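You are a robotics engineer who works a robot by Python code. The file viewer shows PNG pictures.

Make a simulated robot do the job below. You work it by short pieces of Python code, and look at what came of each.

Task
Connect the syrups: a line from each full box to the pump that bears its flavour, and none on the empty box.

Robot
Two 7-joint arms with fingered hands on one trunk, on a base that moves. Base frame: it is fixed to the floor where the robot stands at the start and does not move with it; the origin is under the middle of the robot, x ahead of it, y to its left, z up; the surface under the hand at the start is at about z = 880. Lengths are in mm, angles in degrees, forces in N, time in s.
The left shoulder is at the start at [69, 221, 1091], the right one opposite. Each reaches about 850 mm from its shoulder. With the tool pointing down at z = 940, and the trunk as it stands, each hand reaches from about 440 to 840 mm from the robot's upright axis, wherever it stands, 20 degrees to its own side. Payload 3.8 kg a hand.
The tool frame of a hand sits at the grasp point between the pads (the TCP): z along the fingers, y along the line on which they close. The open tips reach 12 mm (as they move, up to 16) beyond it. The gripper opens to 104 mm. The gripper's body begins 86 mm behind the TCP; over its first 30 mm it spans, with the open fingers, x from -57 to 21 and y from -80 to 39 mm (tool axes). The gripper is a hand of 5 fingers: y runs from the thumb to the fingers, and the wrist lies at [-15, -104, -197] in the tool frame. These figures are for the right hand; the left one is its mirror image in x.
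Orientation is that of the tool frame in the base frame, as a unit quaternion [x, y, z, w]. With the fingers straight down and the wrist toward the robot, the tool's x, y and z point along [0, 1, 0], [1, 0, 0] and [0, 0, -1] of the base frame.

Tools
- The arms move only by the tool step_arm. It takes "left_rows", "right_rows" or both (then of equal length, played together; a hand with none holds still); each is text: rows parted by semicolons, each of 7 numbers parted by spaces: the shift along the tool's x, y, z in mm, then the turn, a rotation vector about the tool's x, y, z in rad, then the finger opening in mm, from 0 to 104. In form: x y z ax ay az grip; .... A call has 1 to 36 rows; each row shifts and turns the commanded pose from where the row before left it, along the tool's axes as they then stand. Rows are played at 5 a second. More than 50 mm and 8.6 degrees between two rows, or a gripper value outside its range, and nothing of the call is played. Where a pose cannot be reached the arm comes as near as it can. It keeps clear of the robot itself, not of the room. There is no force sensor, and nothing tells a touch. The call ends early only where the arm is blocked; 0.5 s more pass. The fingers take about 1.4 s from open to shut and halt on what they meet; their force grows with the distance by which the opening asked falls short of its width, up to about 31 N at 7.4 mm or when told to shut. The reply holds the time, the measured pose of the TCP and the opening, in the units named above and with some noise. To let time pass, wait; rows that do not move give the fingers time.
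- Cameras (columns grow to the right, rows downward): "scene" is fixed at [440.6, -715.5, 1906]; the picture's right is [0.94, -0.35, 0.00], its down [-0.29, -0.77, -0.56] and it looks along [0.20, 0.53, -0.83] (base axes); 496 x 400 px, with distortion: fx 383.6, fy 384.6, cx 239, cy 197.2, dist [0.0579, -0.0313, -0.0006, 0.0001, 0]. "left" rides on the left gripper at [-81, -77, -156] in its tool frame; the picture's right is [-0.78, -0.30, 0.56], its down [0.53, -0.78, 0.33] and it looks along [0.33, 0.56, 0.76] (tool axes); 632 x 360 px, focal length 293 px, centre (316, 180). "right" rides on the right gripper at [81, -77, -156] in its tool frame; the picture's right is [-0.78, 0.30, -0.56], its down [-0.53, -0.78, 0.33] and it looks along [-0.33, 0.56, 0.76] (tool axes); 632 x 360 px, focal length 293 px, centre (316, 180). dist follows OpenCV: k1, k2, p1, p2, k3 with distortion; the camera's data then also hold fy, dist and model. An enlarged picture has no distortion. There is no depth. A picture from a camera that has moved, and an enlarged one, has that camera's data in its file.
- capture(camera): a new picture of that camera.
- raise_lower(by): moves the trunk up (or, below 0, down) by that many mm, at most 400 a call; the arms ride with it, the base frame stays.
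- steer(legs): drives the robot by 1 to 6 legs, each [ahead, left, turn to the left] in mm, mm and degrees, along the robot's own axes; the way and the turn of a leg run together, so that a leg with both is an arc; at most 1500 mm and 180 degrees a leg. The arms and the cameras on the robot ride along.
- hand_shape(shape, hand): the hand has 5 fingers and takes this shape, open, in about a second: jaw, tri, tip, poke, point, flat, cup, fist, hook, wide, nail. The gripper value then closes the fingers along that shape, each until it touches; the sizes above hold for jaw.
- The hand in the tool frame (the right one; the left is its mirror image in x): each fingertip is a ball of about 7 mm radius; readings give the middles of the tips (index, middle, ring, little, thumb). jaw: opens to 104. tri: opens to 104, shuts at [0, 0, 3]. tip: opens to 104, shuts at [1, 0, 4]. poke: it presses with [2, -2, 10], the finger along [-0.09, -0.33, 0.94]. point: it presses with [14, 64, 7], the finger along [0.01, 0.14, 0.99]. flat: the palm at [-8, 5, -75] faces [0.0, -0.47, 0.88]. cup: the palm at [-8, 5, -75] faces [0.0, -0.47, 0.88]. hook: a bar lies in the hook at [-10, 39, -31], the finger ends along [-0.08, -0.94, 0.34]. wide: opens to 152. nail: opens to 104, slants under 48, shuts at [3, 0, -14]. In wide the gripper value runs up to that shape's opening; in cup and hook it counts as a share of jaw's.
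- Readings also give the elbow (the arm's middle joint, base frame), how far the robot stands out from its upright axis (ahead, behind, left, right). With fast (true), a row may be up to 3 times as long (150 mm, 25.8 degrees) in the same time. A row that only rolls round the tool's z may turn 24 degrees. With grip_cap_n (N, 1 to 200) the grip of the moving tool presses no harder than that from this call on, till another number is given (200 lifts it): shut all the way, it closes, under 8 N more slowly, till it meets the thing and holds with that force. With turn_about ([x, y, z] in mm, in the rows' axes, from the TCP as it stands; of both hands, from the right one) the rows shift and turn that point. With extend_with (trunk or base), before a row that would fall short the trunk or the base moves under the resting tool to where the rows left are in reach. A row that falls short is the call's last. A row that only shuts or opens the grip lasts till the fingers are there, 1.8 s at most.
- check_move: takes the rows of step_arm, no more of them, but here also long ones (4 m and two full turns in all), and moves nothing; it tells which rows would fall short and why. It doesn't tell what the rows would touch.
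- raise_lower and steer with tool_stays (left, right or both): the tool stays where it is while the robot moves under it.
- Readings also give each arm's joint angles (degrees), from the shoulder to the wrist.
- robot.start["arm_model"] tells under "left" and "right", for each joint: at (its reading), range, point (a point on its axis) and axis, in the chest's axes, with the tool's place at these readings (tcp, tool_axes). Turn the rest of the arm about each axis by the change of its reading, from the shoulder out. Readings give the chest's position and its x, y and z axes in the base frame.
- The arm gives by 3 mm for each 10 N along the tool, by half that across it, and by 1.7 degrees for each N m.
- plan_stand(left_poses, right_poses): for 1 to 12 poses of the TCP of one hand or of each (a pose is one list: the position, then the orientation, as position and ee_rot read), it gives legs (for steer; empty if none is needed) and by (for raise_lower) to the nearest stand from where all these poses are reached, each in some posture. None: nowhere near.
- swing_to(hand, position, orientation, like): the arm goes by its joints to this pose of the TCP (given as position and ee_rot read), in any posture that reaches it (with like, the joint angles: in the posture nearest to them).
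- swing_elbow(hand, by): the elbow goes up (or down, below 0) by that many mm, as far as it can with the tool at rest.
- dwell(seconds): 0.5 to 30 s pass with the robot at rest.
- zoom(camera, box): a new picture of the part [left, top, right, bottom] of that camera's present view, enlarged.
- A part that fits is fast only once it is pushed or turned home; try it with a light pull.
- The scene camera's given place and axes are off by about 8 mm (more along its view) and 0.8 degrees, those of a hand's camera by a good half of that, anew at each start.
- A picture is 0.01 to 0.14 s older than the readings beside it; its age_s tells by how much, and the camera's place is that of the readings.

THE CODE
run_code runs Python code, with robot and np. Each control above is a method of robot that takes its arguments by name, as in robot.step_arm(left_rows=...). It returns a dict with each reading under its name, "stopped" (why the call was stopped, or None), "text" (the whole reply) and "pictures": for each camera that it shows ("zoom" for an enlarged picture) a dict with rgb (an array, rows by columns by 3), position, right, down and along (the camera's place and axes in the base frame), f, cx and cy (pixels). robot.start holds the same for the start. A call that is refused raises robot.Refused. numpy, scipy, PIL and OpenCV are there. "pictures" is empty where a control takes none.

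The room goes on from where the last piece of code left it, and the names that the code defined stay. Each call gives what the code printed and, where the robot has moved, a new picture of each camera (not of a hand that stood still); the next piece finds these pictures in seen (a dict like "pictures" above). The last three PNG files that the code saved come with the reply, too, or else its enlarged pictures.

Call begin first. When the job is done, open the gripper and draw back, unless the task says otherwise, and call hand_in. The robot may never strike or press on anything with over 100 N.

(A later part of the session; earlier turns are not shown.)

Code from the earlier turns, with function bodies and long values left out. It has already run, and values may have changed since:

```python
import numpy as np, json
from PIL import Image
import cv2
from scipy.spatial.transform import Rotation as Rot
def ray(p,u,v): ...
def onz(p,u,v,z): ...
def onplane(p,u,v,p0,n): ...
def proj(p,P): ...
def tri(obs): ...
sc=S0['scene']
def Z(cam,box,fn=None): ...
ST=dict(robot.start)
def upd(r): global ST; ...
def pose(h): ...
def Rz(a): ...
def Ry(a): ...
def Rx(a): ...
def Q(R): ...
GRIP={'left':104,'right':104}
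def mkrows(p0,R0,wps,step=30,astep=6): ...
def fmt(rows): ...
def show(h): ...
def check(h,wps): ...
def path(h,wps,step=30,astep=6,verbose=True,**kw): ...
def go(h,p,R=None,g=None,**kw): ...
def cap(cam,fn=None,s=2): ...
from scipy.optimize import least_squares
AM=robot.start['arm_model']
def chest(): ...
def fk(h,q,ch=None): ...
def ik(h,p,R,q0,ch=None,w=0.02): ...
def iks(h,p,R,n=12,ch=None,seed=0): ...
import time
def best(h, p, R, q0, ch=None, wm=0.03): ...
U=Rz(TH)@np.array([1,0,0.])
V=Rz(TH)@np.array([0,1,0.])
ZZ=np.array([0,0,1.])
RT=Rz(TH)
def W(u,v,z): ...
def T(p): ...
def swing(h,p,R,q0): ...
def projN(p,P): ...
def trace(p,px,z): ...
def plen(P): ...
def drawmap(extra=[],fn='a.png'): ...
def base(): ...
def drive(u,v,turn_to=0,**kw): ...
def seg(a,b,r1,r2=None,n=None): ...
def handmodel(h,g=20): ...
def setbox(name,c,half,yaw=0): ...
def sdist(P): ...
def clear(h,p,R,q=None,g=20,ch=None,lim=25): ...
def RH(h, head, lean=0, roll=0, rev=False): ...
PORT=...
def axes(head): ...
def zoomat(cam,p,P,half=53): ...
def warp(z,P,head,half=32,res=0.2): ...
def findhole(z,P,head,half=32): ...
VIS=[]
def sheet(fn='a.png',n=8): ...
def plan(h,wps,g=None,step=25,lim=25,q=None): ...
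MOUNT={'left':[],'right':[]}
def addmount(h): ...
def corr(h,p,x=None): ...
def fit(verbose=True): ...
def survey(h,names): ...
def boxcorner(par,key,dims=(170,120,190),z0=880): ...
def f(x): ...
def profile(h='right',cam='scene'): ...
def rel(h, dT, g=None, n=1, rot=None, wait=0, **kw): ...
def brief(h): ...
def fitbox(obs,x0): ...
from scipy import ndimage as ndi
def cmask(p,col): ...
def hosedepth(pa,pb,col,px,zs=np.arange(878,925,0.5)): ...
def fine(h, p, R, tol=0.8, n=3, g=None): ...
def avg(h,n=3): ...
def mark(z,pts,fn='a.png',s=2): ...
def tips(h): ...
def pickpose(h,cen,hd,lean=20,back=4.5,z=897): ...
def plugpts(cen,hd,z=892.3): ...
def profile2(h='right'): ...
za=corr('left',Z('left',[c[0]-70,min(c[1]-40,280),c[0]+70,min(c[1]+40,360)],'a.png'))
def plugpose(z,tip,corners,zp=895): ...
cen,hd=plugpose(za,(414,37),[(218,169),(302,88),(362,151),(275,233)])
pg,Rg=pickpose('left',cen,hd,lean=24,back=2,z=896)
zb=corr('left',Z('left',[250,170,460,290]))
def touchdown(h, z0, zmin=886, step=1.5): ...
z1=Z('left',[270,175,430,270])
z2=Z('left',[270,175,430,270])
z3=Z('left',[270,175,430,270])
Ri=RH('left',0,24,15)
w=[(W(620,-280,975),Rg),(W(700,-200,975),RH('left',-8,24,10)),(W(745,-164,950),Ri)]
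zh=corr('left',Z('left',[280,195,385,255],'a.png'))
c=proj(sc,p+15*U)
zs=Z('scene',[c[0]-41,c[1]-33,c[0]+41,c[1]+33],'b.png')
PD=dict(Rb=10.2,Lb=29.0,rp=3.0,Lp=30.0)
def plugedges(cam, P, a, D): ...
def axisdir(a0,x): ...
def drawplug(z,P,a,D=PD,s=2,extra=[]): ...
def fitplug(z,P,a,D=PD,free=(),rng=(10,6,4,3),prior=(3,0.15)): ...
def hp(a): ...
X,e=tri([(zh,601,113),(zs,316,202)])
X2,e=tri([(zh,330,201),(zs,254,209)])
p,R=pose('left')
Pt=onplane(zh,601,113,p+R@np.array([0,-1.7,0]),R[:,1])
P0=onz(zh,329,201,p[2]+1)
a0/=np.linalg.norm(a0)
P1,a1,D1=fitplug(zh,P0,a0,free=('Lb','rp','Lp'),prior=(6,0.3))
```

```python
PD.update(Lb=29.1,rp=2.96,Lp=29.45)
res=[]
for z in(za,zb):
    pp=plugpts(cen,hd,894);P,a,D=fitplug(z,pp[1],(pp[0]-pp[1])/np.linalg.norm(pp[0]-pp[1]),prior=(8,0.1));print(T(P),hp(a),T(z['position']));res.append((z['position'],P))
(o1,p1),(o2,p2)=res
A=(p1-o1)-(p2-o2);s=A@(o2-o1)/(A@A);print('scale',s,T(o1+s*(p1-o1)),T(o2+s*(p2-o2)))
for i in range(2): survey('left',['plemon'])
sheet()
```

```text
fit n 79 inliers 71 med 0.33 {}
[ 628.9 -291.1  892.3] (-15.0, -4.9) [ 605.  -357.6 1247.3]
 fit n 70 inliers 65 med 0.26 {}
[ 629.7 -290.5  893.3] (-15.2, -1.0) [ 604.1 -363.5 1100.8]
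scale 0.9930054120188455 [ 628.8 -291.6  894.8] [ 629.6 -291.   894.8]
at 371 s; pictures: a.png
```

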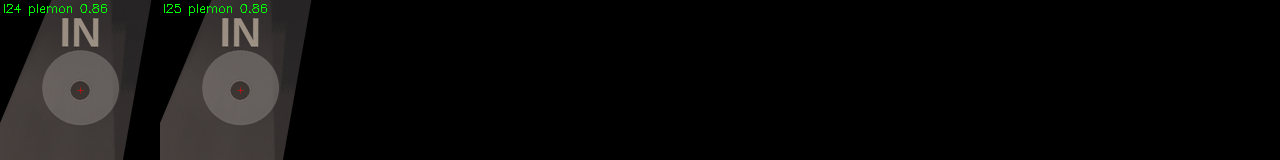

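```python
def camavg(h,n=3):
    ps=[];Cs=[]
    for i in range(n):
        upd(robot.dwell(seconds=0.5));c=corr(h,cap(h));ps.append(c['position']);Cs.append(np.c_[c['right'],c['down'],c['along']])
    return np.mean(ps,0),Rot.from_matrix(Cs).mean().as_matrix()
def withpose(z,o,C):
    q=dict(z);q['position']=o;q['right'],q['down'],q['along']=C.T;return q
def CM(z): return np.c_[z['right'],z['down'],z['along']]
INH={}
def setinhand(h,z,P,a): INH[h]=(CM(z).T@(P-z['position']),CM(z).T@a)
def measure(h,fn='a.png',extra=[],n=3,rng=(10,6,4,3)):
    o,C=camavg(h,n);P=o+C@INH[h][0];a=C@INH[h][1]
    full=withpose(dict(f=292.8,cx=316.,cy=180.),o,C);c=proj(full,P+a*0)
    z=withpose(Z(h,[c[0]-58,c[1]-33,c[0]+58,c[1]+33]),o,C)
    P,a,_=fitplug(z,P,a,rng=rng,prior=(4,0.2));setinhand(h,z,P,a)
    if fn: Image.fromarray(drawplug(z,P,a,extra=extra)).save(fn)
    print(' plug front',T(P),'tip',T(P+a*PD['Lp']),'head,pitch',hp(a),'w',ST[h+'_width']);return P,a,z
def aim(h,P,a,tip,at,n=None,rot=True):
    # move so that the pin tip is at tip and the axis along at
    p,R=pose(h);ax=np.cross(a,at);rv=ax/max(np.linalg.norm(ax),1e-9)*np.arcsin(min(1,np.linalg.norm(ax))) if rot else np.zeros(3)
    Rr=Rot.from_rotvec(rv).as_matrix();t0=P+a*PD['Lp'];d=tip-(p+Rr@(t0-p))
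    n=n or max(1,int(np.linalg.norm(d)/8)+1,int(np.degrees(np.linalg.norm(rv))/3)+1)
    print(' move',T(d),'rot',np.degrees(RT.T@rv));return rel(h,T(d),rot=np.degrees(RT.T@rv),n=n,wait=2)
def locate(h,name,offs):
    P,hd_=PORT[name];obs=[];cur=np.zeros(3)
    for d in offs:
        d=np.array(d,float)
        if np.linalg.norm(d-cur)>0: rel(h,d-cur,n=int(np.linalg.norm(d-cur)/15)+1,wait=2);cur=d
        o,C=camavg(h,3);full=withpose(dict(f=292.8,cx=316.,cy=180.),o,C);z=zoomat(h,full,P)
        if z is None: continue
        z=withpose(z,o,C);uv,s,vis=findhole(z,P,hd_);vis=cv2.resize(vis,(160,160),interpolation=cv2.INTER_AREA);cv2.putText(vis,'%.2f'%s,(2,12),0,0.4,(0,255,0));VIS.append(vis)
        if s>0.65: obs.append((z,uv[0],uv[1]))
    X,e=tri(obs);print(name,'was',T(P),'now',T(X),e);return X
setinhand('left',zh,P1,a1)
aim('left',P1,a1,PORT['plemon'][0]-35*U+15*ZZ,U)
H=locate('left','plemon',[(0,0,0),(-70,0,-10),(-70,-50,40),(-20,-50,40),(0,0,0)])
sheet('b.png')
P,a,z=measure('left')
```

```text
move [ 1.8  4.  -8.3] rot [0.  4.7 2.6]
plemon was [ 826.4 -163.9  925.7] now [ 825.1 -165.2  924.8] [0.1, 0.7, 1.2, 1.0, 0.4]
 fit n 52 inliers 32 med 0.78 {}
 plug front [ 762.5 -164.4  944.6] tip [ 791.9 -164.7  944.9] head,pitch (-0.6, 0.7) w 17.9
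at 387 s; pictures: scene, left, b.png, a.png
```

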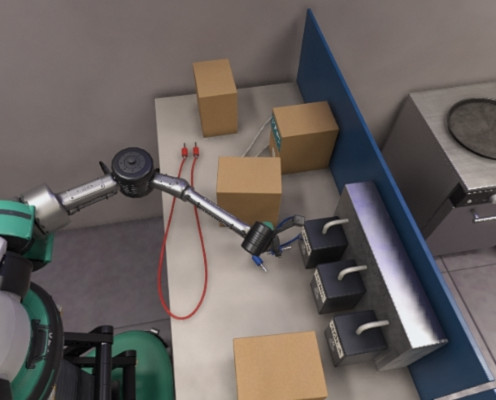

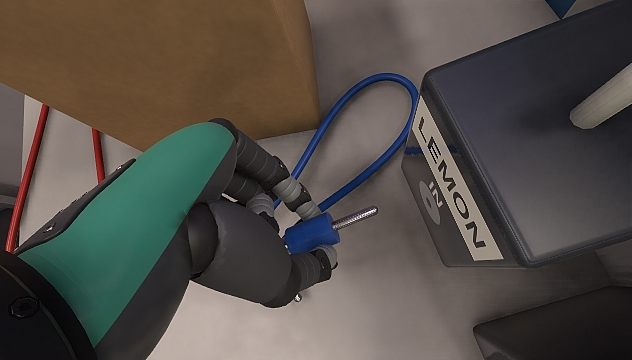

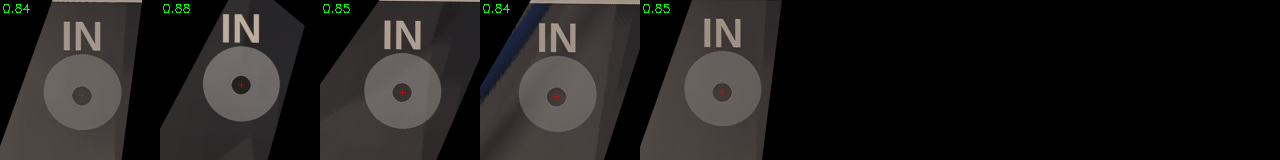

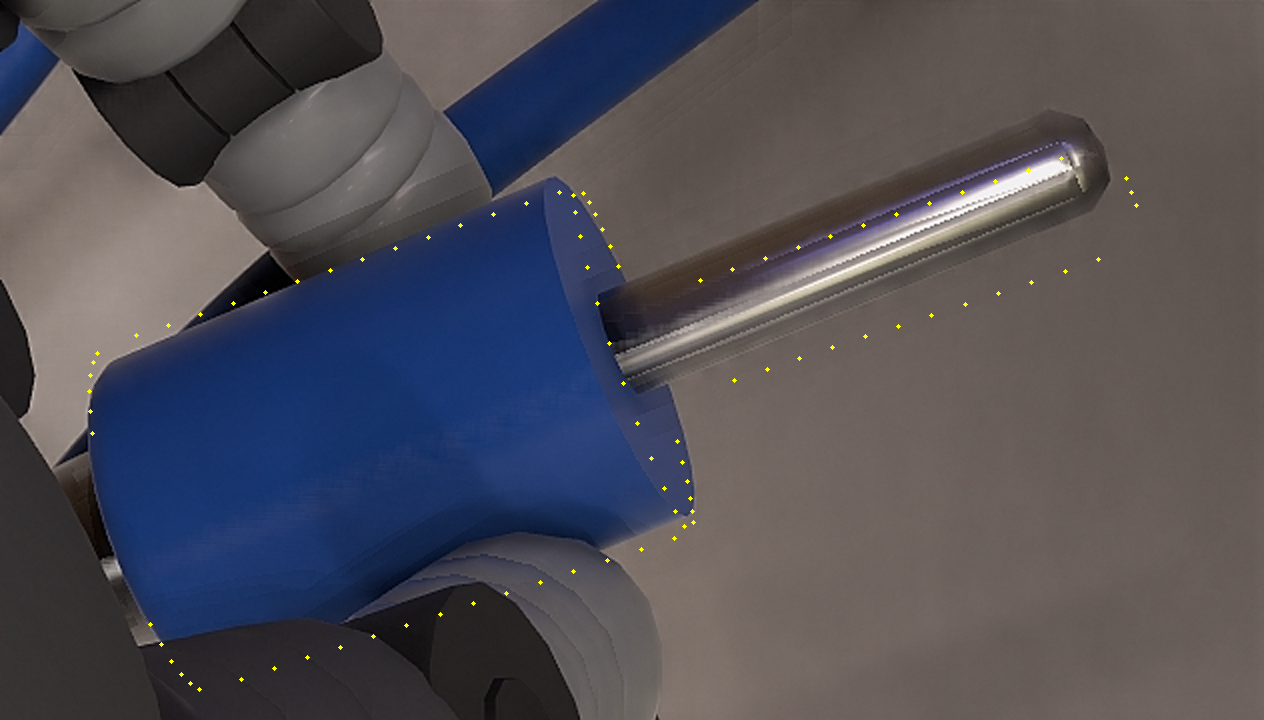

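```python
def edgescore(z,G,P,a):
    E=plugedges(z,P,a,PD);X=np.array([e[0] for e in E]);X2=np.array([e[1] for e in E]);x,y=projN(z,X);x2,y2=projN(z,X2)
    nx,ny=-(y2-y),(x2-x);nn=np.hypot(nx,ny);nx/=nn;ny/=nn
    g=np.sqrt(sum((ndi.map_coordinates(G[c][0],[y,x],order=1)*nx+ndi.map_coordinates(G[c][1],[y,x],order=1)*ny)**2 for c in range(3)))
    return np.minimum(g,3).mean()
def search(z,P,a,span=1.0,n=2500,seed=0):
    img=z['rgb'].astype(np.float32);rs=np.random.RandomState(seed);bestP,besta=P,a
    for sig,k,m in[(4,1,n),(2.5,0.3,n//3),(1.5,0.1,n//5)]:
        G=[(ndi.gaussian_filter(img[...,c],sig,order=(0,1))*sig/2,ndi.gaussian_filter(img[...,c],sig,order=(1,0))*sig/2) for c in range(3)]
        P0,a0=bestP,besta;bs=edgescore(z,G,P0,a0)
        for i in range(m):
            aa=axisdir(a0,rs.randn(2)*[0.06,0.15]*k*span);PP=P0-a0*14+aa*14+rs.randn(3)*1.2*k*span;s=edgescore(z,G,PP,aa)
            if s>bs: bs,bestP,besta=s,PP,aa
    return bestP,besta
def measure(h,fn='a.png',extra=[],n=3,span=0):
    o,C=camavg(h,n);P=o+C@INH[h][0];a=C@INH[h][1]
    full=withpose(dict(f=292.8,cx=316.,cy=180.),o,C);c=proj(full,P+a*0)
    z=withpose(Z(h,[c[0]-58,c[1]-33,c[0]+58,c[1]+33]),o,C)
    if span: P,a=search(z,P,a,span)
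    P,a,_=fitplug(z,P,a,rng=(8,5,4,3),prior=(6,0.3));setinhand(h,z,P,a)
    if fn: Image.fromarray(drawplug(z,P,a,extra=extra)).save(fn)
    print(' plug front',T(P),'tip',T(P+a*PD['Lp']),'head,pitch',hp(a),'w',ST[h+'_width']);return P,a,z
upd(robot.step_arm(left_rows='0 0 0 0 0 0 0; 0 0 0 0 0 0 0',grip_cap_n=24));print(ST['left_width'])
t=time.time();P,a,z=measure('left',span=1);print(time.time()-t)
```

```text
15.3
 fit n 76 inliers 68 med 0.21 {}
 plug front [ 762.1 -162.5  943.2] tip [ 791.3 -161.   946.5] head,pitch (2.9, 6.4) w 15.4
10.621984004974365
at 390 s; pictures: scene, a.png
```

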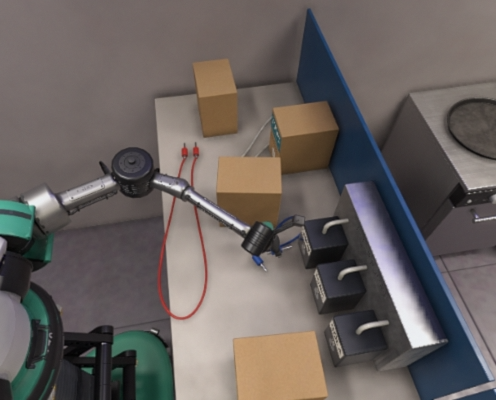

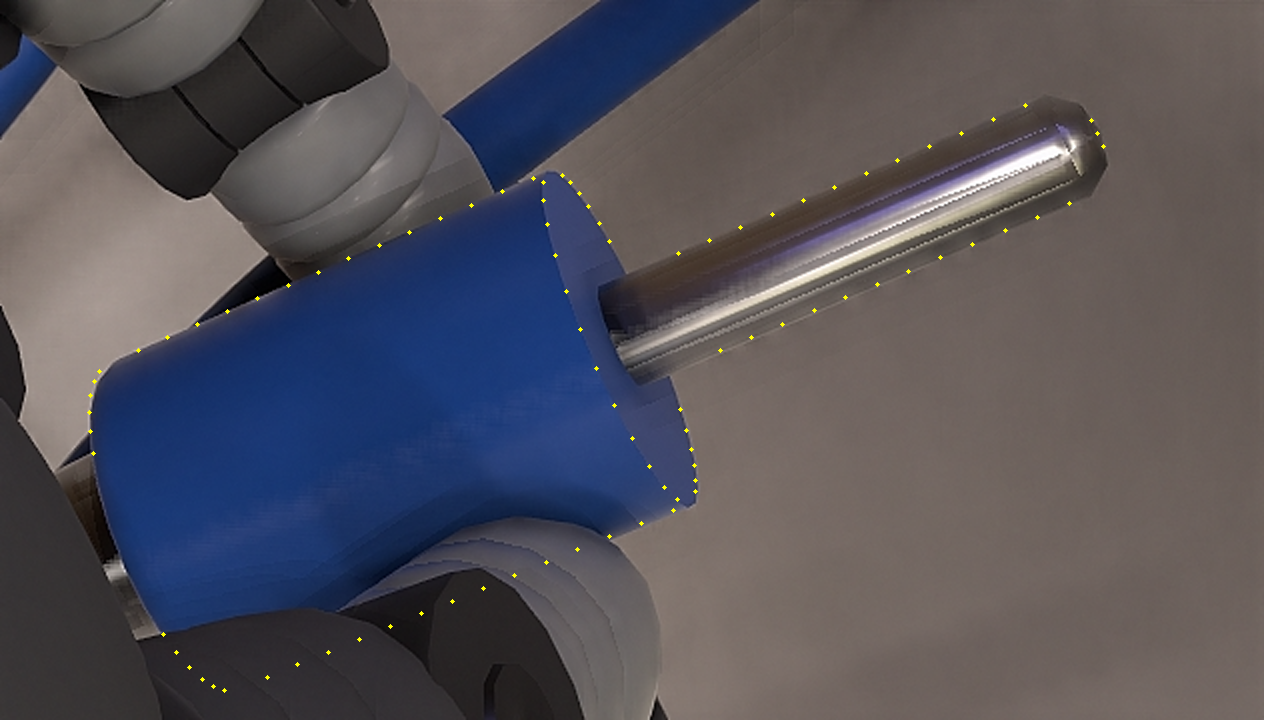

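```python
H=(H+PORT['plemon'][0])/2+np.zeros(3);print(T(H))
aim('left',P,a,H-22*U,U)
P,a,z=measure('left',fn=None)
aim('left',P,a,H-9*U,U)
P,a,z=measure('left',extra=[(H,(255,0,0))])
show('left')
c=proj(sc,H-15*U);zs=Z('scene',[c[0]-41,c[1]-33,c[0]+41,c[1]+33],'b.png')
```

```text
[ 825.7 -164.6  925.3]
 move [ 12.3  -1.4 -16.5] rot [ 0.   6.4 -2.8]
 fit n 77 inliers 68 med 0.29 {}
 plug front [ 773.8 -165.   924.8] tip [ 803.2 -165.3  924.6] head,pitch (-0.6, -0.4) w 15.3
 move [13.5  0.3  0.4] rot [-0.  -0.4  0.6]
 fit n 56 inliers 38 med 0.65 {}
 plug front [ 785.7 -162.3  922.3] tip [ 815.2 -162.8  922.6] head,pitch (-1.0, 0.7) w 16.1
left p [ 729.5 -304.3  926. ] x [-0.97, 0.08, -0.21] y [0.13, 0.96, -0.25] z [0.18, -0.27, -0.95] w 16.1 elb [408.9, -144.0, 1178.3] q [90.9, 21.1, -95.0, 54.4, 66.1, -88.3, 134.0] t 394.5
at 395 s; pictures: scene, left, a.png, b.png
```

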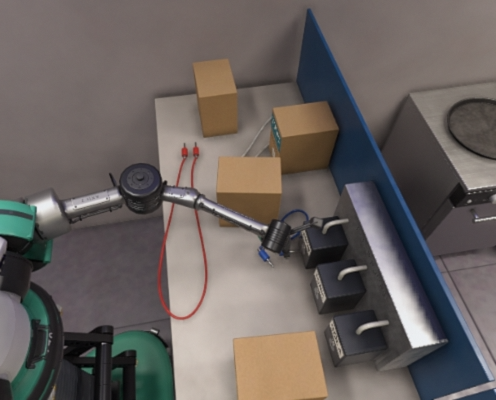

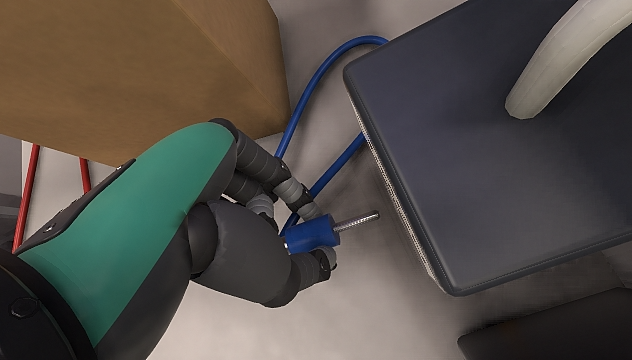

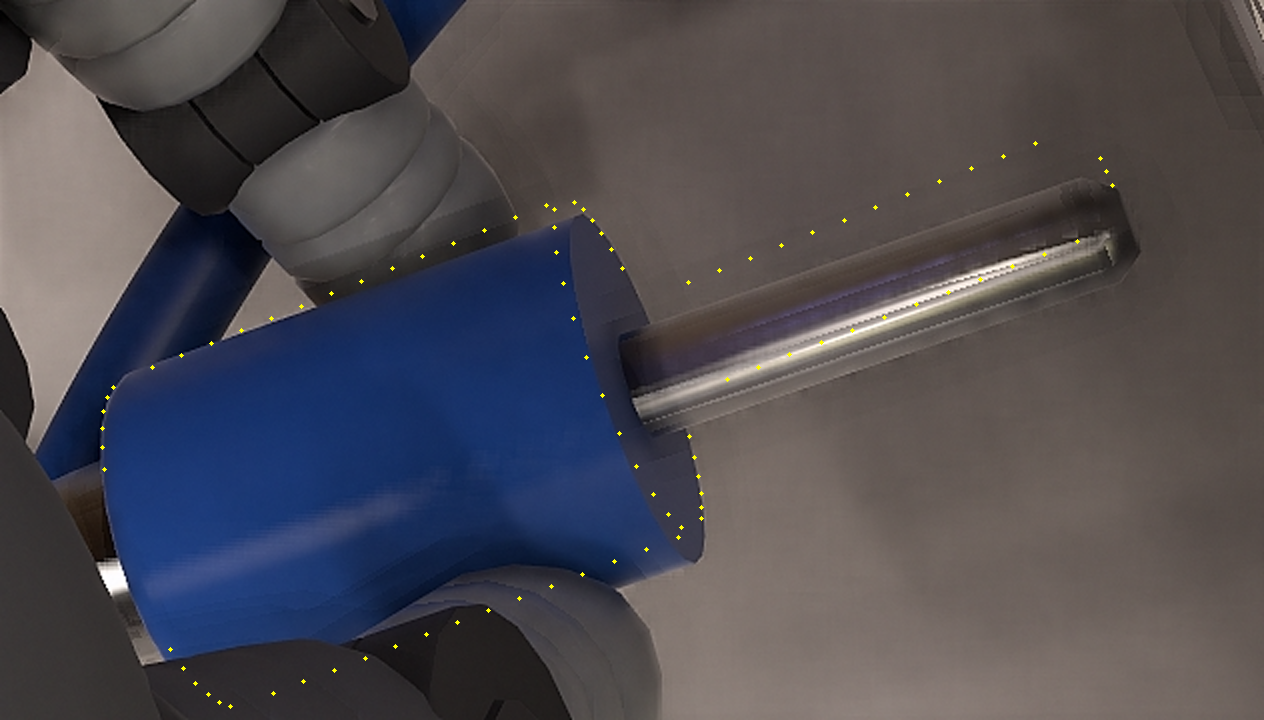

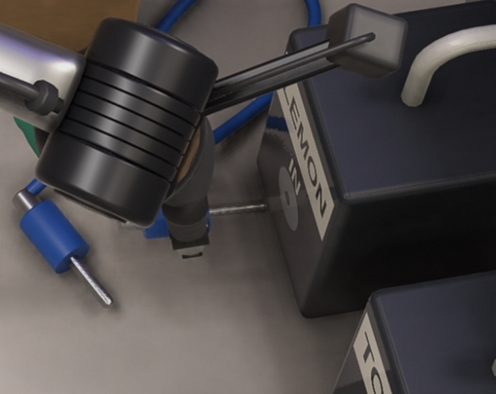

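```python
P,a,z=measure('left',span=0.7,fn=None);i1=z['rgb'];print(ST['left_fingertips'])
rel('left',[-1,0,0],wait=2)
P,a,z=measure('left',span=0.4,fn=None);i2=z['rgb'];print(ST['left_fingertips'])
rel('left',[1,0,0],wait=2)
P,a,z=measure('left',span=0.4);print(ST['left_fingertips'])
```

```text
fit n 68 inliers 41 med 0.7 {}
 plug front [ 786.1 -162.2  924.4] tip [ 815.5 -163.9  922.9] head,pitch (-3.3, -2.9) w 16.2
[[0.1, 13.9, 4.2], [7.8, -2.9, -58.9], [25.3, -4.7, -65.9], [37.6, -5.2, -70.9], [-1.0, -17.1, 3.5]]
 fit n 69 inliers 42 med 0.77 {}
 plug front [ 782.7 -162.4  921.1] tip [ 811.9 -164.6  917.8] head,pitch (-4.3, -6.5) w 16.2
[[0.1, 13.9, 4.2], [7.8, -2.9, -58.9], [25.3, -4.7, -65.9], [37.6, -5.2, -70.9], [-1.0, -17.1, 3.5]]
 fit n 60 inliers 38 med 0.72 {}
 plug front [ 784.  -160.5  920. ] tip [ 812.8 -162.2  914. ] head,pitch (-3.4, -11.7) w 16.2
[[0.1, 13.9, 4.2], [7.8, -2.9, -58.9], [25.3, -4.7, -65.9], [37.6, -5.2, -70.9], [-1.0, -17.1, 3.5]]
at 401 s; pictures: scene, a.png
```

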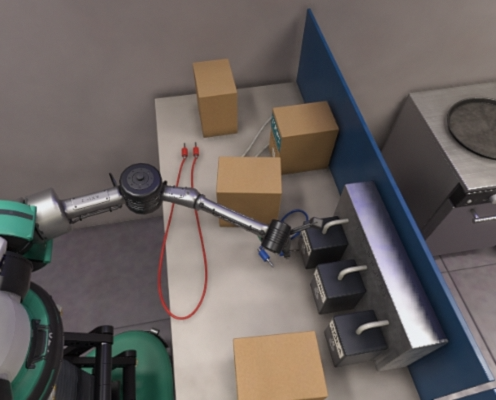

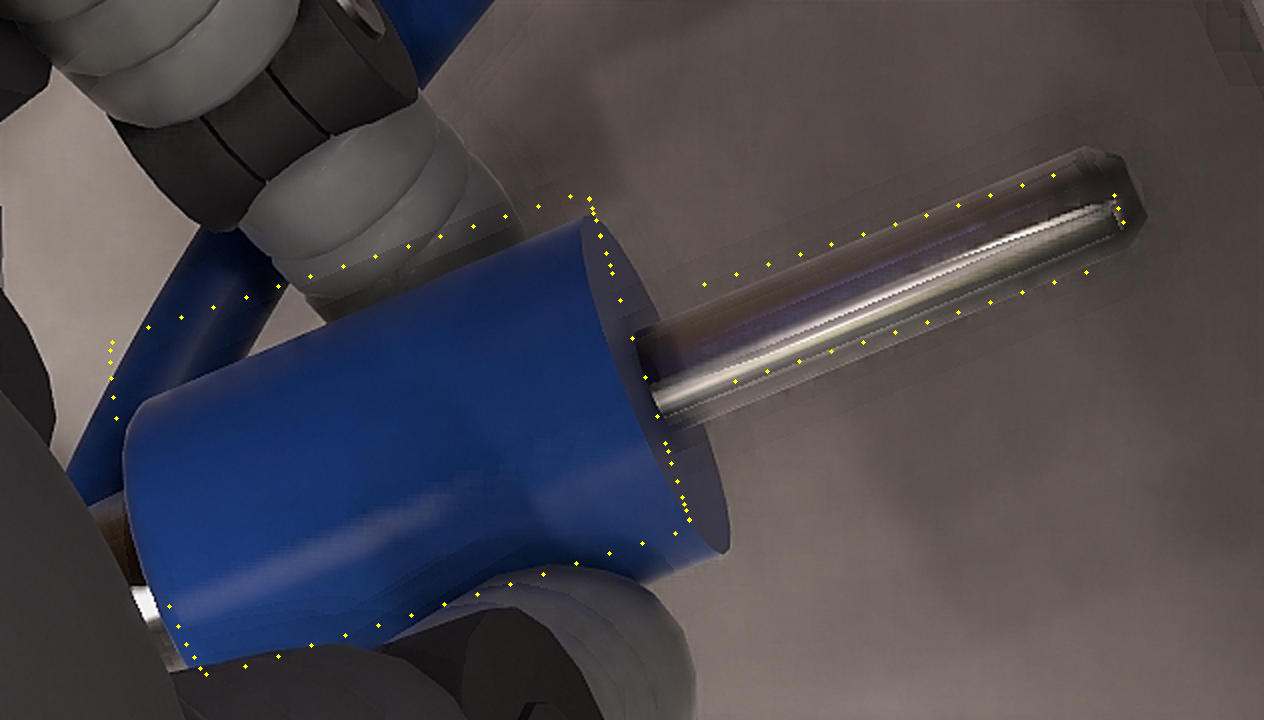

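```python
def feat(rgb,col):
    a=rgb.astype(np.float32)+4;s=a.sum(2)
    if col=='blue': return np.clip((a[...,2]-a[...,0])/s/0.25,-0.2,1)
    if col=='red': return np.clip((a[...,0]-a[...,1])/s/0.3,0,1)
    return np.clip(s/3/120,0,2)
def outline(o,P,a,D=PD):
    d=o-P;front=d@a>0;rear=(d+a*D['Lb'])@a>0;d=d-a*(d@a);dn=np.linalg.norm(d);e1=d/dn;e2=np.cross(a,e1);X=[];N=[];K=[]
    for r,ss,k in[(D['Rb'],np.linspace(-D['Lb']+2,-1,14),0),(D['rp'],np.linspace(5,D['Lp']-3,10),1)]:
        c=r/dn;sn=np.sqrt(1-c*c)
        for sg in(1,-1):
            X.append(P+ss[:,None]*a+r*(c*e1+sg*sn*e2));N.append(np.repeat([a],len(ss),0));K+=[k]*len(ss)
    t=np.radians(np.r_[np.linspace(-78,-30,7),np.linspace(30,78,7)])[:,None]
    for s,sg in[(0,-1 if front else 1),(-D['Lb'],1 if rear else -1)]:
        X.append(P+a*s+D['Rb']*(sg*np.cos(t)*e1+np.sin(t)*e2));N.append(-sg*np.sin(t)*e1+np.cos(t)*e2);K+=[0 if s==0 else 3]*len(t)
    t=np.radians(np.linspace(-65,65,10))[:,None];X.append(P+D['Rb']*(np.cos(t)*e1+np.sin(t)*e2));N.append(-np.sin(t)*e1+np.cos(t)*e2);K+=[2 if front else -1]*10
    X.append(P+a*D['Lp']+np.array([-.8,0,.8])[:,None]*e2);N.append(np.repeat([e2],3,0));K+=[1]*3
    return np.vstack(X),np.vstack(N),np.array(K)
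def out2d(z,P,a):
    X,Tn,K=outline(z['position'],P,a);x,y=projN(z,X);x2,y2=projN(z,X+Tn);n=np.c_[-(y2-y),x2-x].astype(float);n/=np.linalg.norm(n,axis=1)[:,None]
    c=proj(z,P-a*PD['Lb']/2);xy=np.c_[x,y].astype(float);n*=np.sign(((xy-c)*n).sum(1))[:,None];return xy,n,K
def fit2(z,P,a,col,span=1.0,verbose=True):
    F=feat(z['rgb'],col);I=z['rgb'].astype(np.float32);rs=np.random.RandomState(1);sc_=z['f']/np.linalg.norm(P-z['position'])/8.5
    samp=lambda im,xy:ndi.map_coordinates(im,[xy[...,1],xy[...,0]],order=1,mode='nearest')
    for sig,k,m in[(10,1,500),(5,0.5,400),(2.5,0.2,300)]:
        sig=max(1,sig*sc_);Fs=ndi.gaussian_filter(F,sig)
        def score(P,a):
            xy,n,K=out2d(z,P,a);m_=(K==0)|(K==3);return np.clip(samp(Fs,xy[m_]-n[m_]*sig*1.2)-samp(Fs,xy[m_]+n[m_]*sig*1.2),0,0.7).mean()
        bs=score(P,a)
        for i in range(m):
            kk=k*span*rs.choice([1,0.3]);aa=axisdir(a,rs.randn(2)*[0.05,0.07]*kk);PP=P-a*14+aa*14+rs.randn(3)*1.2*kk;s=score(PP,aa)
            if s>bs: bs,P,a=s,PP,aa
    Fs=ndi.gaussian_filter(F,0.7);Is=[ndi.gaussian_filter(I[...,c],0.8) for c in range(3)]
    for it,rg in enumerate((8,6,4,3,3)):
        rg=max(2,rg*min(1,sc_));xy,n,K=out2d(z,P,a);ts=np.arange(-rg-1,rg+1.01,0.25);tn=np.c_[n[:,1],-n[:,0]]
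        S=xy[:,None,None]+ts[None,:,None,None]*n[:,None,None]+np.array([-2,0,2])[None,None,:,None]*tn[:,None,None]
        pf=samp(Fs,S).mean(2);gb=(pf[:,:-8]-pf[:,8:])/0.25
        pi_=np.stack([samp(im,S).mean(2) for im in Is],2);gi=np.linalg.norm(pi_[:,8:]-pi_[:,:-8],axis=2)/15
        body=(K==0)|(K==3);g=np.where(body[:,None],np.where(gb>0.25,gi,0),gi);j=(g*np.exp(-0.5*(ts[4:-4]/rg)**2)).argmax(1);gm=g[np.arange(len(K)),j]
        w=np.minimum(gm,1)*(gm>0.25)*(K>=0)*np.where(body,1,0.7 if it>0 else 0)*np.where(K==3,0.5,1)*((xy>3)&(xy<[z['rgb'].shape[1]-4,z['rgb'].shape[0]-4])).all(1);c=xy+n*ts[4+j][:,None]
        def f(x):
            X,_,_=outline(z['position'],P+x[:3],axisdir(a,x[3:5]/50));d=X-z['position'];q=d@z['along'];xy2=np.c_[z['cx']+z['f']*(d@z['right'])/q,z['cy']+z['f']*(d@z['down'])/q]
            return np.r_[w*((xy2-c)*n).sum(1),x*0.1]
        s=least_squares(f,np.zeros(5),loss='cauchy',f_scale=max(0.5,rg/5));P=P+s.x[:3];a=axisdir(a,s.x[3:5]/50)
    r=np.abs(s.fun[:-5]/np.maximum(w,1e-6))[w>0]
    if verbose: print(' fit n',len(r),'in',int((r<1).sum()),'med',round(float(np.median(r)),2),end=';')
    return P,a
COL={'left':'blue','right':'red'}
def measure(h,fn='a.png',extra=[],n=3,span=1):
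    o,C=camavg(h,n);P=o+C@INH[h][0];a=C@INH[h][1]
    full=withpose(dict(f=292.8,cx=316.,cy=180.),o,C);c=proj(full,P)
    z=withpose(Z(h,[c[0]-60,c[1]-34,c[0]+60,c[1]+34]),o,C)
    P,a=fit2(z,P,a,COL[h],span);setinhand(h,z,P,a)
    if fn: Image.fromarray(drawplug(z,P,a,extra=extra)).save(fn)
    print(' front',T(P),'tip',T(P+a*PD['Lp']),'head,pitch',hp(a),'w',ST[h+'_width']);return P,a,z
setinhand('left',z,W(786,-164,924),U)
ims=[]
for i in range(6):
    P,a,z=measure('left',fn=None,n=1);ims.append(drawplug(z,P,a,s=1))
Image.fromarray(np.vstack([np.hstack(ims[i:i+2]) for i in(0,2,4)])).save('a.png')
```

```text
fit n 57 in 27 med 1.06; front [ 783.  -162.4  919.2] tip [ 812.1 -167.4  919. ] head,pitch (-9.8, -0.4) w 16.2
 fit n 57 in 30 med 0.96; front [ 783.2 -162.4  919.5] tip [ 812.2 -167.3  919.3] head,pitch (-9.6, -0.4) w 16.2
 fit n 56 in 25 med 1.11; front [ 783.1 -162.4  919.5] tip [ 812.1 -167.4  919.3] head,pitch (-9.8, -0.4) w 16.2
 fit n 56 in 27 med 1.04; front [ 783.1 -162.3  919.3] tip [ 812.1 -167.2  919. ] head,pitch (-9.5, -0.5) w 16.2
 fit n 54 in 26 med 1.02; front [ 783.  -162.2  918.9] tip [ 812.1 -166.8  918.4] head,pitch (-9.0, -1.1) w 16.2
 fit n 55 in 28 med 0.95; front [ 783.  -162.2  918.9] tip [ 812.1 -167.   918.4] head,pitch (-9.3, -0.9) w 16.2
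at 404 s; pictures: scene, a.png
```

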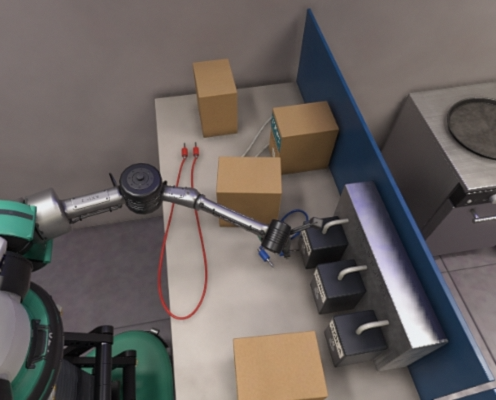

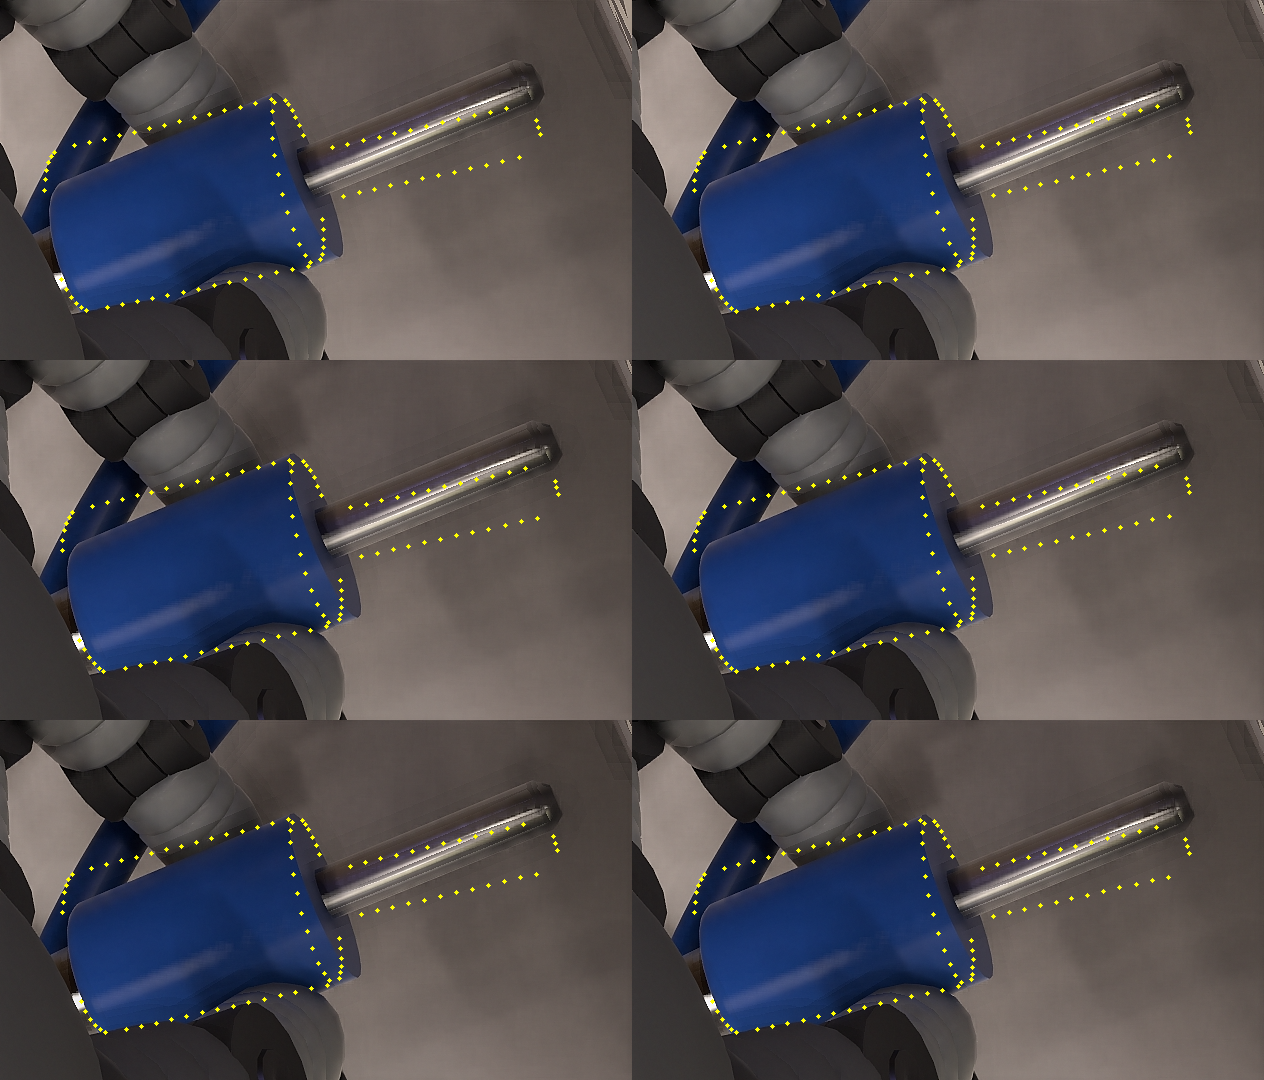

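```python
def fit2(z,P,a,col,span=1.0,verbose=True,held=True):
    F=feat(z['rgb'],col);I=z['rgb'].astype(np.float32);rs=np.random.RandomState(1);sc_=z['f']/np.linalg.norm(P-z['position'])/8.5
    samp=lambda im,xy:ndi.map_coordinates(im,[xy[...,1],xy[...,0]],order=1,mode='nearest')
    gray=I.mean(2);GM=np.minimum(ndi.gaussian_gradient_magnitude(gray,1.2),6)/6
    def use(xy,n,K):
        ok=np.ones(len(K),bool)
        if held:
            low=0 if n[0,1]>0 else 14;ok[low:low+12]=False
            i=np.where(K==3)[0];ok[i[:7] if xy[i[:7],1].mean()>xy[i[7:],1].mean() else i[7:]]=False
        return ok
    for sig,k,m in[(10,1,600),(5,0.5,500),(2.5,0.2,300)]:
        sig=max(1,sig*sc_);Fs=ndi.gaussian_filter(F,sig);Gs=ndi.gaussian_filter(GM,max(sig,9*sc_))
        def score(P,a):
            xy,n,K=out2d(z,P,a);m_=((K==0)|(K==3))&use(xy,n,K);ax=np.c_[projN(z,P+a*np.linspace(8,27,6)[:,None])]
            return np.clip(samp(Fs,xy[m_]-n[m_]*sig*1.2)-samp(Fs,xy[m_]+n[m_]*sig*1.2),-0.2,0.7).mean()+0.5*samp(Gs,ax).mean()
        bs=score(P,a)
        for i in range(m):
            kk=k*span*rs.choice([1,0.3]);aa=axisdir(a,rs.randn(2)*[0.06,0.07]*kk);PP=P-a*14+aa*14+rs.randn(3)*1.3*kk;s=score(PP,aa)
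            if s>bs: bs,P,a=s,PP,aa
    return refine(z,P,a,col,verbose,use)
def refine(z,P,a,col,verbose=True,use=None):
    F=feat(z['rgb'],col);I=z['rgb'].astype(np.float32);sc_=z['f']/np.linalg.norm(P-z['position'])/8.5
    samp=lambda im,xy:ndi.map_coordinates(im,[xy[...,1],xy[...,0]],order=1,mode='nearest')
    Fs=ndi.gaussian_filter(F,0.7);Is=[ndi.gaussian_filter(I[...,c],0.8) for c in range(3)]
    for it,rg in enumerate((8,6,4,3,3)):
        rg=max(2,rg*min(1,sc_));xy,n,K=out2d(z,P,a);ts=np.arange(-rg-1,rg+1.01,0.25);tn=np.c_[n[:,1],-n[:,0]]
        S=xy[:,None,None]+ts[None,:,None,None]*n[:,None,None]+np.array([-2,0,2])[None,None,:,None]*tn[:,None,None]
        pf=samp(Fs,S).mean(2);gb=(pf[:,:-8]-pf[:,8:])/0.25
        pi_=np.stack([samp(im,S).mean(2) for im in Is],2);gi=np.linalg.norm(pi_[:,8:]-pi_[:,:-8],axis=2)/15
        body=(K==0)|(K==3);g=np.where(body[:,None]&(col!='white'),np.where(gb>0.25,gi,0),gi);j=(g*np.exp(-0.5*(ts[4:-4]/rg)**2)).argmax(1);gm=g[np.arange(len(K)),j]
        w=np.minimum(gm,1)*(gm>0.25)*(K>=0)*np.where(body,1,0.7 if it>0 else 0)*np.where(K==3,0.5,1)*((xy>3)&(xy<[z['rgb'].shape[1]-4,z['rgb'].shape[0]-4])).all(1);c=xy+n*ts[4+j][:,None]
        if use is not None: w=w*use(xy,n,K)
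        def f(x):
            X,_,_=outline(z['position'],P+x[:3],axisdir(a,x[3:5]/50));d=X-z['position'];q=d@z['along'];xy2=np.c_[z['cx']+z['f']*(d@z['right'])/q,z['cy']+z['f']*(d@z['down'])/q]
            return np.r_[w*((xy2-c)*n).sum(1),x*0.1]
        s=least_squares(f,np.zeros(5),loss='cauchy',f_scale=max(0.5,rg/5));P=P+s.x[:3];a=axisdir(a,s.x[3:5]/50)
    r=np.abs(s.fun[:-5]/np.maximum(w,1e-6))[w>0]
    if verbose: print(' fit n',len(r),'in',int((r<1).sum()),'med',round(float(np.median(r)),2),end=';')
    return P,a
setinhand('left',z,W(786,-164,924),U)
for i in range(2): P,a,z=measure('left',n=2)
```

```text
fit n 52 in 31 med 0.74; front [ 784.  -163.6  927.6] tip [ 813.2 -162.8  923.6] head,pitch (1.6, -7.8) w 16.2
 fit n 55 in 40 med 0.65; front [ 783.9 -163.9  929.2] tip [ 813.3 -163.5  928. ] head,pitch (0.7, -2.4) w 16.2
at 406 s; pictures: scene, a.png
```

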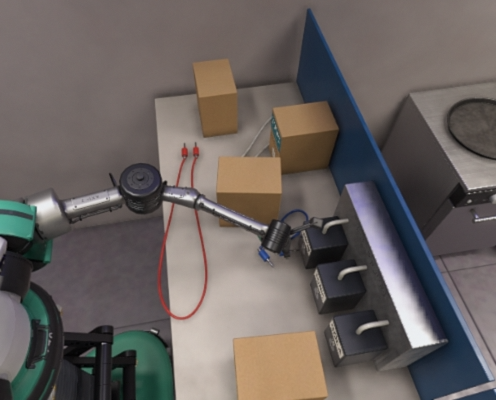

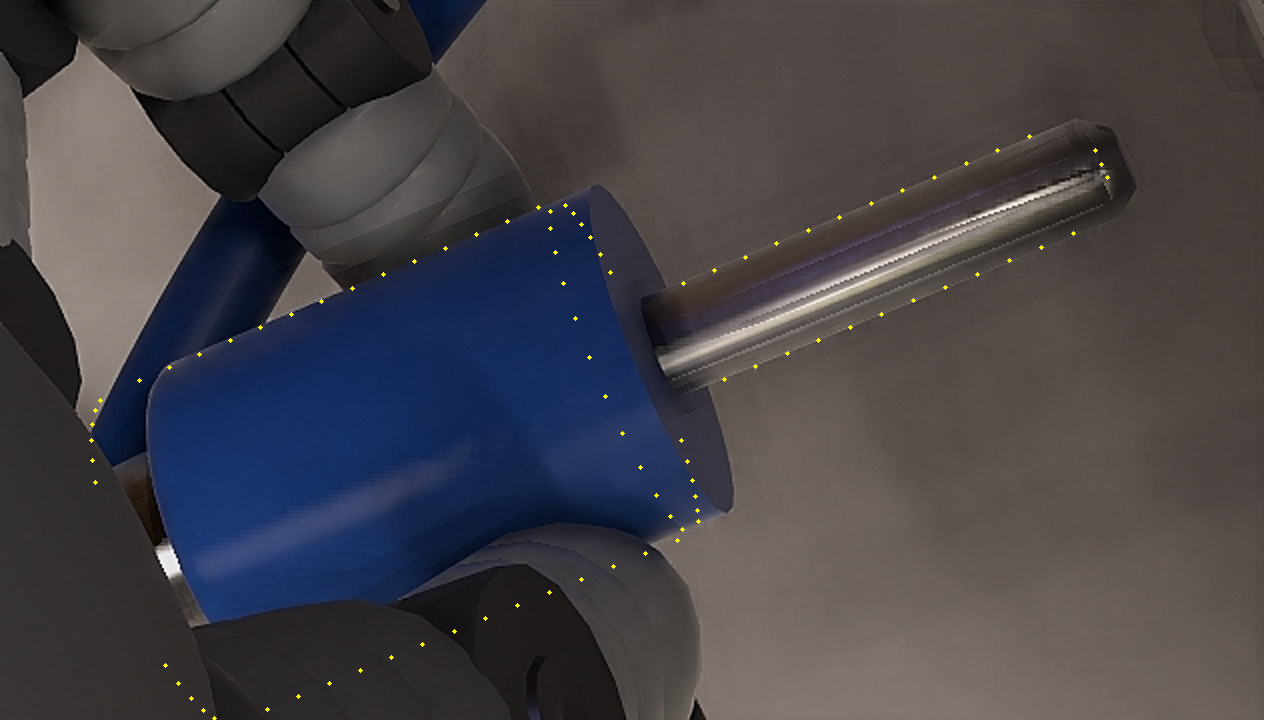

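```python
def quality(z,P,a,use):
    I=ndi.gaussian_filter(z['rgb'].astype(np.float32),(0.7,0.7,0));xy,n,K=out2d(z,P,a);ok=use(xy,n,K)&(K>=0)
    sm=lambda q:np.stack([ndi.map_coordinates(I[...,c],[q[:,1],q[:,0]],order=1,mode='nearest') for c in range(3)],1)
    g=np.linalg.norm(sm(xy+1.2*n)-sm(xy-1.2*n),axis=1);w=np.ones(len(K));w[-3:]=3
    return (w*np.sqrt(np.minimum(g,30)/30))[ok].sum()
def useheld(xy,n,K):
    ok=np.ones(len(K),bool);low=0 if n[0,1]>0 else 14;ok[low:low+12]=False
    i=np.where(K==3)[0];ok[i[:7] if xy[i[:7],1].mean()>xy[i[7:],1].mean() else i[7:]]=False
    return ok
def useall(xy,n,K): return np.ones(len(K),bool)
def fit3(z,P,a,col,span=1,held=True):
    use=useheld if held else useall
    cands=[refine(z,P,a,col,False,use)]
    if span: cands.append(fit2(z,P,a,col,span,False,held))
    for rnd in range(2):
        P1,a1=max(cands,key=lambda c:quality(z,*c,use));r=P1-z['position'];r/=np.linalg.norm(r)
        for ds in(-3,-1.5,0,1.5,3):
            for dp in(-0.09,0,0.09):
                aa=a1+dp*r;aa/=np.linalg.norm(aa);cands.append(refine(z,P1+a1*ds,aa,col,False,use))
    P1,a1=max(cands,key=lambda c:quality(z,*c,use));print(' q',round(quality(z,P1,a1,use),1),end='');return refine(z,P1,a1,col,True,use)
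def measure(h,fn='a.png',extra=[],n=3,span=1):
    o,C=camavg(h,n);P=o+C@INH[h][0];a=C@INH[h][1]
    full=withpose(dict(f=292.8,cx=316.,cy=180.),o,C);c=proj(full,P)
    z=withpose(Z(h,[c[0]-60,c[1]-34,c[0]+60,c[1]+34]),o,C)
    P,a=fit3(z,P,a,COL[h],span);setinhand(h,z,P,a)
    if fn: Image.fromarray(drawplug(z,P,a,extra=extra)).save(fn)
    print(' front',T(P),'tip',T(P+a*PD['Lp']),'head,pitch',hp(a),'w',ST[h+'_width']);return P,a,z
t=time.time()
for i in range(2): P,a,z=measure('left',n=2)
print(time.time()-t)
```

```text
q 64.0 fit n 70 in 53 med 0.5; front [ 785.1 -162.6  923. ] tip [ 814.5 -162.7  922.7] head,pitch (-0.1, -0.7) w 16.2
 q 65.5 fit n 70 in 51 med 0.53; front [ 785.1 -162.6  923.2] tip [ 814.6 -162.7  922.8] head,pitch (-0.1, -0.8) w 16.2
19.88233780860901
at 408 s; pictures: scene, a.png
```

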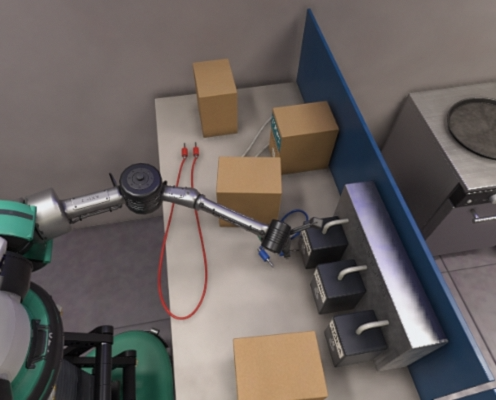

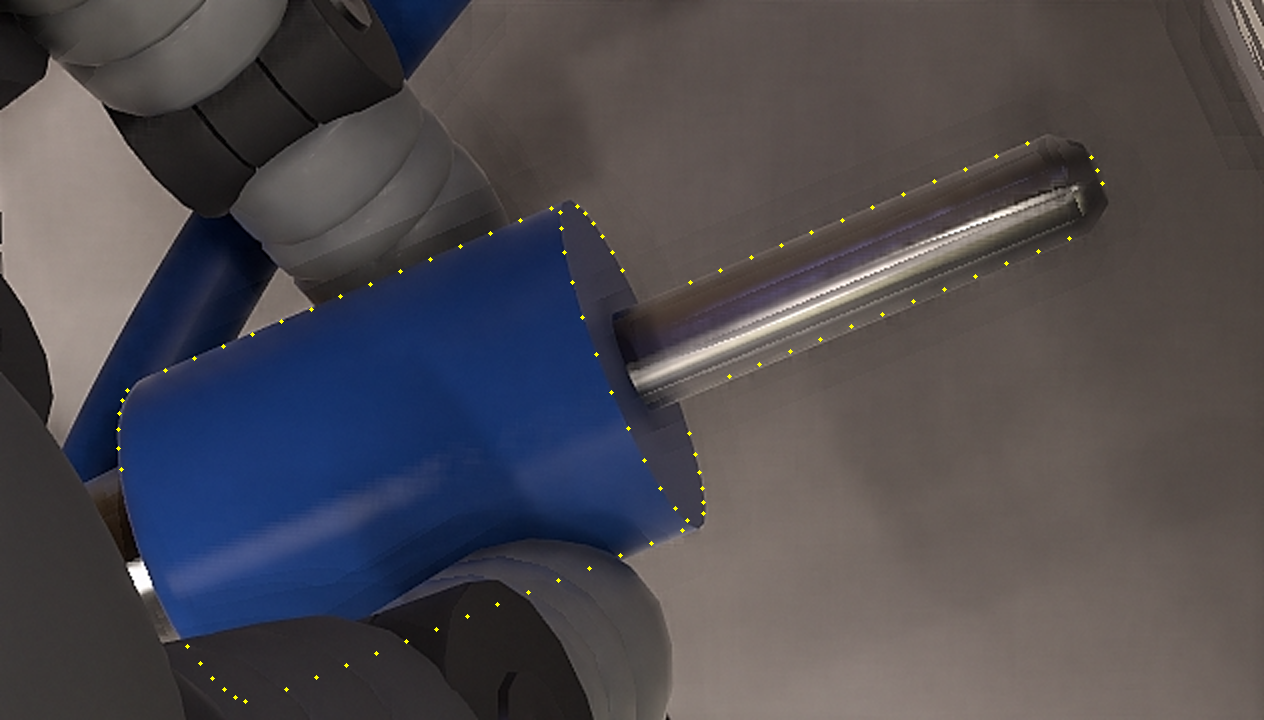

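```python
MT={h:(np.mean([m[0] for m in MOUNT[h]],0),Rot.from_matrix([m[1] for m in MOUNT[h]]).mean().as_matrix()) for h in MOUNT}
def armspheres(h,p,R,q,g=30):
    S=handmodel(h,g);P=np.c_[S[:,:3]@R.T+p,S[:,3]];pts=fk(h,q)[2]
    return np.vstack([P,np.array(seg(pts[1],pts[3],55,62)+seg(pts[3],pts[5],45,40)+[np.r_[pts[3],75],np.r_[pts[5],62]])])
def armgap(h,p,R,q):
    o='left' if h=='right' else 'right';A=armspheres(h,p,R,q);B=armspheres(o,*pose(o),ST[o+'_joint angles'])
    return (np.linalg.norm(A[:,None,:3]-B[None,:,:3],axis=2)-A[:,None,3]-B[None,:,3]).min()
def viewposes(h,cams,target,top=4,minclear=35):
    out=[];q0=np.array(ST[h+'_joint angles']);rg=np.array(AM[h]['range'],float)
    for cp in cams:
        d=target-cp;d=d/np.linalg.norm(d)
        for (u,v) in[(230,180),(120,90),(120,270),(300,70),(450,60),(90,180)]:
            if h=='left': u=632-u
            dc=np.array([(u-316)/292.8,(v-180)/292.8,1]);dc/=np.linalg.norm(dc);dt=MT[h][1]@dc
            R0=Rot.align_vectors([d],[dt])[0].as_matrix()
            for ang in range(0,360,30):
                R=Rot.from_rotvec(d*np.radians(ang)).as_matrix()@R0;p=cp-R@MT[h][0]
                if np.linalg.norm(p+R@np.array([-15 if h=='right' else 15,-137,-241])-fk(h,q0)[2][1])>585: continue
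                if clear(h,p,R,g=45,lim=minclear): continue
                q,e=ik(h,p,R,q0)
                if e>1 or clear(h,p,R,q,g=45,lim=minclear): continue
                gap=armgap(h,p,R,q)
                if gap<40: continue
                out.append((np.abs(q-q0).sum()-3*min(25,(q-rg[:,0]).min(),(rg[:,1]-q).min()),p,R,q,gap,(u,v),T(cp)))
    out.sort(key=lambda x:x[0])
    for o in out[:top]: print(round(o[0]),'tcp',T(o[1]),'z',T(o[2][:,2]*10),'x',T(o[2][:,0]*10),'q',o[3].round(),'gap',round(o[4]),o[5],o[6])
    return out
t=time.time();vp=viewposes('right',[W(775,-560,1160),W(775,-640,1170),W(790,-700,1150)],H);print(time.time()-t)
```

```text
236 tcp [ 770.7 -448.2 1180.5] z [5.1 8.  3. ] x [ 8.4 -3.9 -3.9] q [ 85.  45. -71.  73. 140. -52. 141.] gap 151 (300, 70) [ 775. -640. 1170.]
245 tcp [ 779.  -509.8 1175.2] z [4.8 8.  3.6] x [ 8.5 -3.2 -4.2] q [ 80.  45. -64.  63. 145. -63. 132.] gap 211 (300, 70) [ 790. -700. 1150.]
250 tcp [ 808.8 -454.9 1209.3] z [4.9 6.2 6.1] x [ 8.1 -5.8 -0.7] q [ 73.  42. -61.  78. 144. -26. 114.] gap 165 (450, 60) [ 775. -640. 1170.]
277 tcp [ 820.2 -517.8 1203. ] z [4.9 5.8 6.5] x [ 8.3 -5.5 -1.3] q [ 70.  43. -56.  69. 153. -37. 106.] gap 226 (450, 60) [ 790. -700. 1150.]
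0.8642997741699219
at 408 s; pictures: none, as the robot has not moved
```

```python
o=vp[0];w=[(o[1]+[0,0,70]-60*V,o[2]),(o[1],o[2])]
plan('right',w,lim=40);tx=check('right',w);print(tx)
if 'every row' in tx:
    path('right',w);upd(robot.dwell(seconds=0.8))
    Rs=corr('right',cap('right'));zr=corr('right',zoomat('right',Rs,H-20*U))
    Image.fromarray(drawplug(zr,P,a,extra=[(H,(255,0,0))])).save('a.png')
```

```text
wp [ 770.7 -508.2 1250.5] q [ 85.  44. -56.  67. 131. -66. 147.] e 0.0 elb [ 374. -770. 1176.]
 wp [ 770.7 -448.2 1180.5] q [ 77.  42. -58.  73. 129. -56. 145.] e 0.0 elb [ 377. -760. 1144.]
 near: {}
every row is in reach
right fingertips at the last pose, as now bent (base frame): [[678.0, -573.0, 1154.0], [665.0, -563.0, 1160.0], [618.0, -613.0, 1181.0], [606.0, -613.0, 1184.0], [678.0, -598.0, 1208.0]]
err [-1.1  0.2  0.1] 0.5
right p [ 670.9 -585.6 1180.6] x [0.75, -0.53, -0.39] y [-0.11, 0.49, -0.87] z [0.65, 0.69, 0.31] w 44.7 elb [222.2, -815.0, 1138.2] q [75.3, 41.3, -55.1, 73.7, 127.2, -56.8, 145.9] t 414.8
at 416 s; pictures: scene, right, a.png
```

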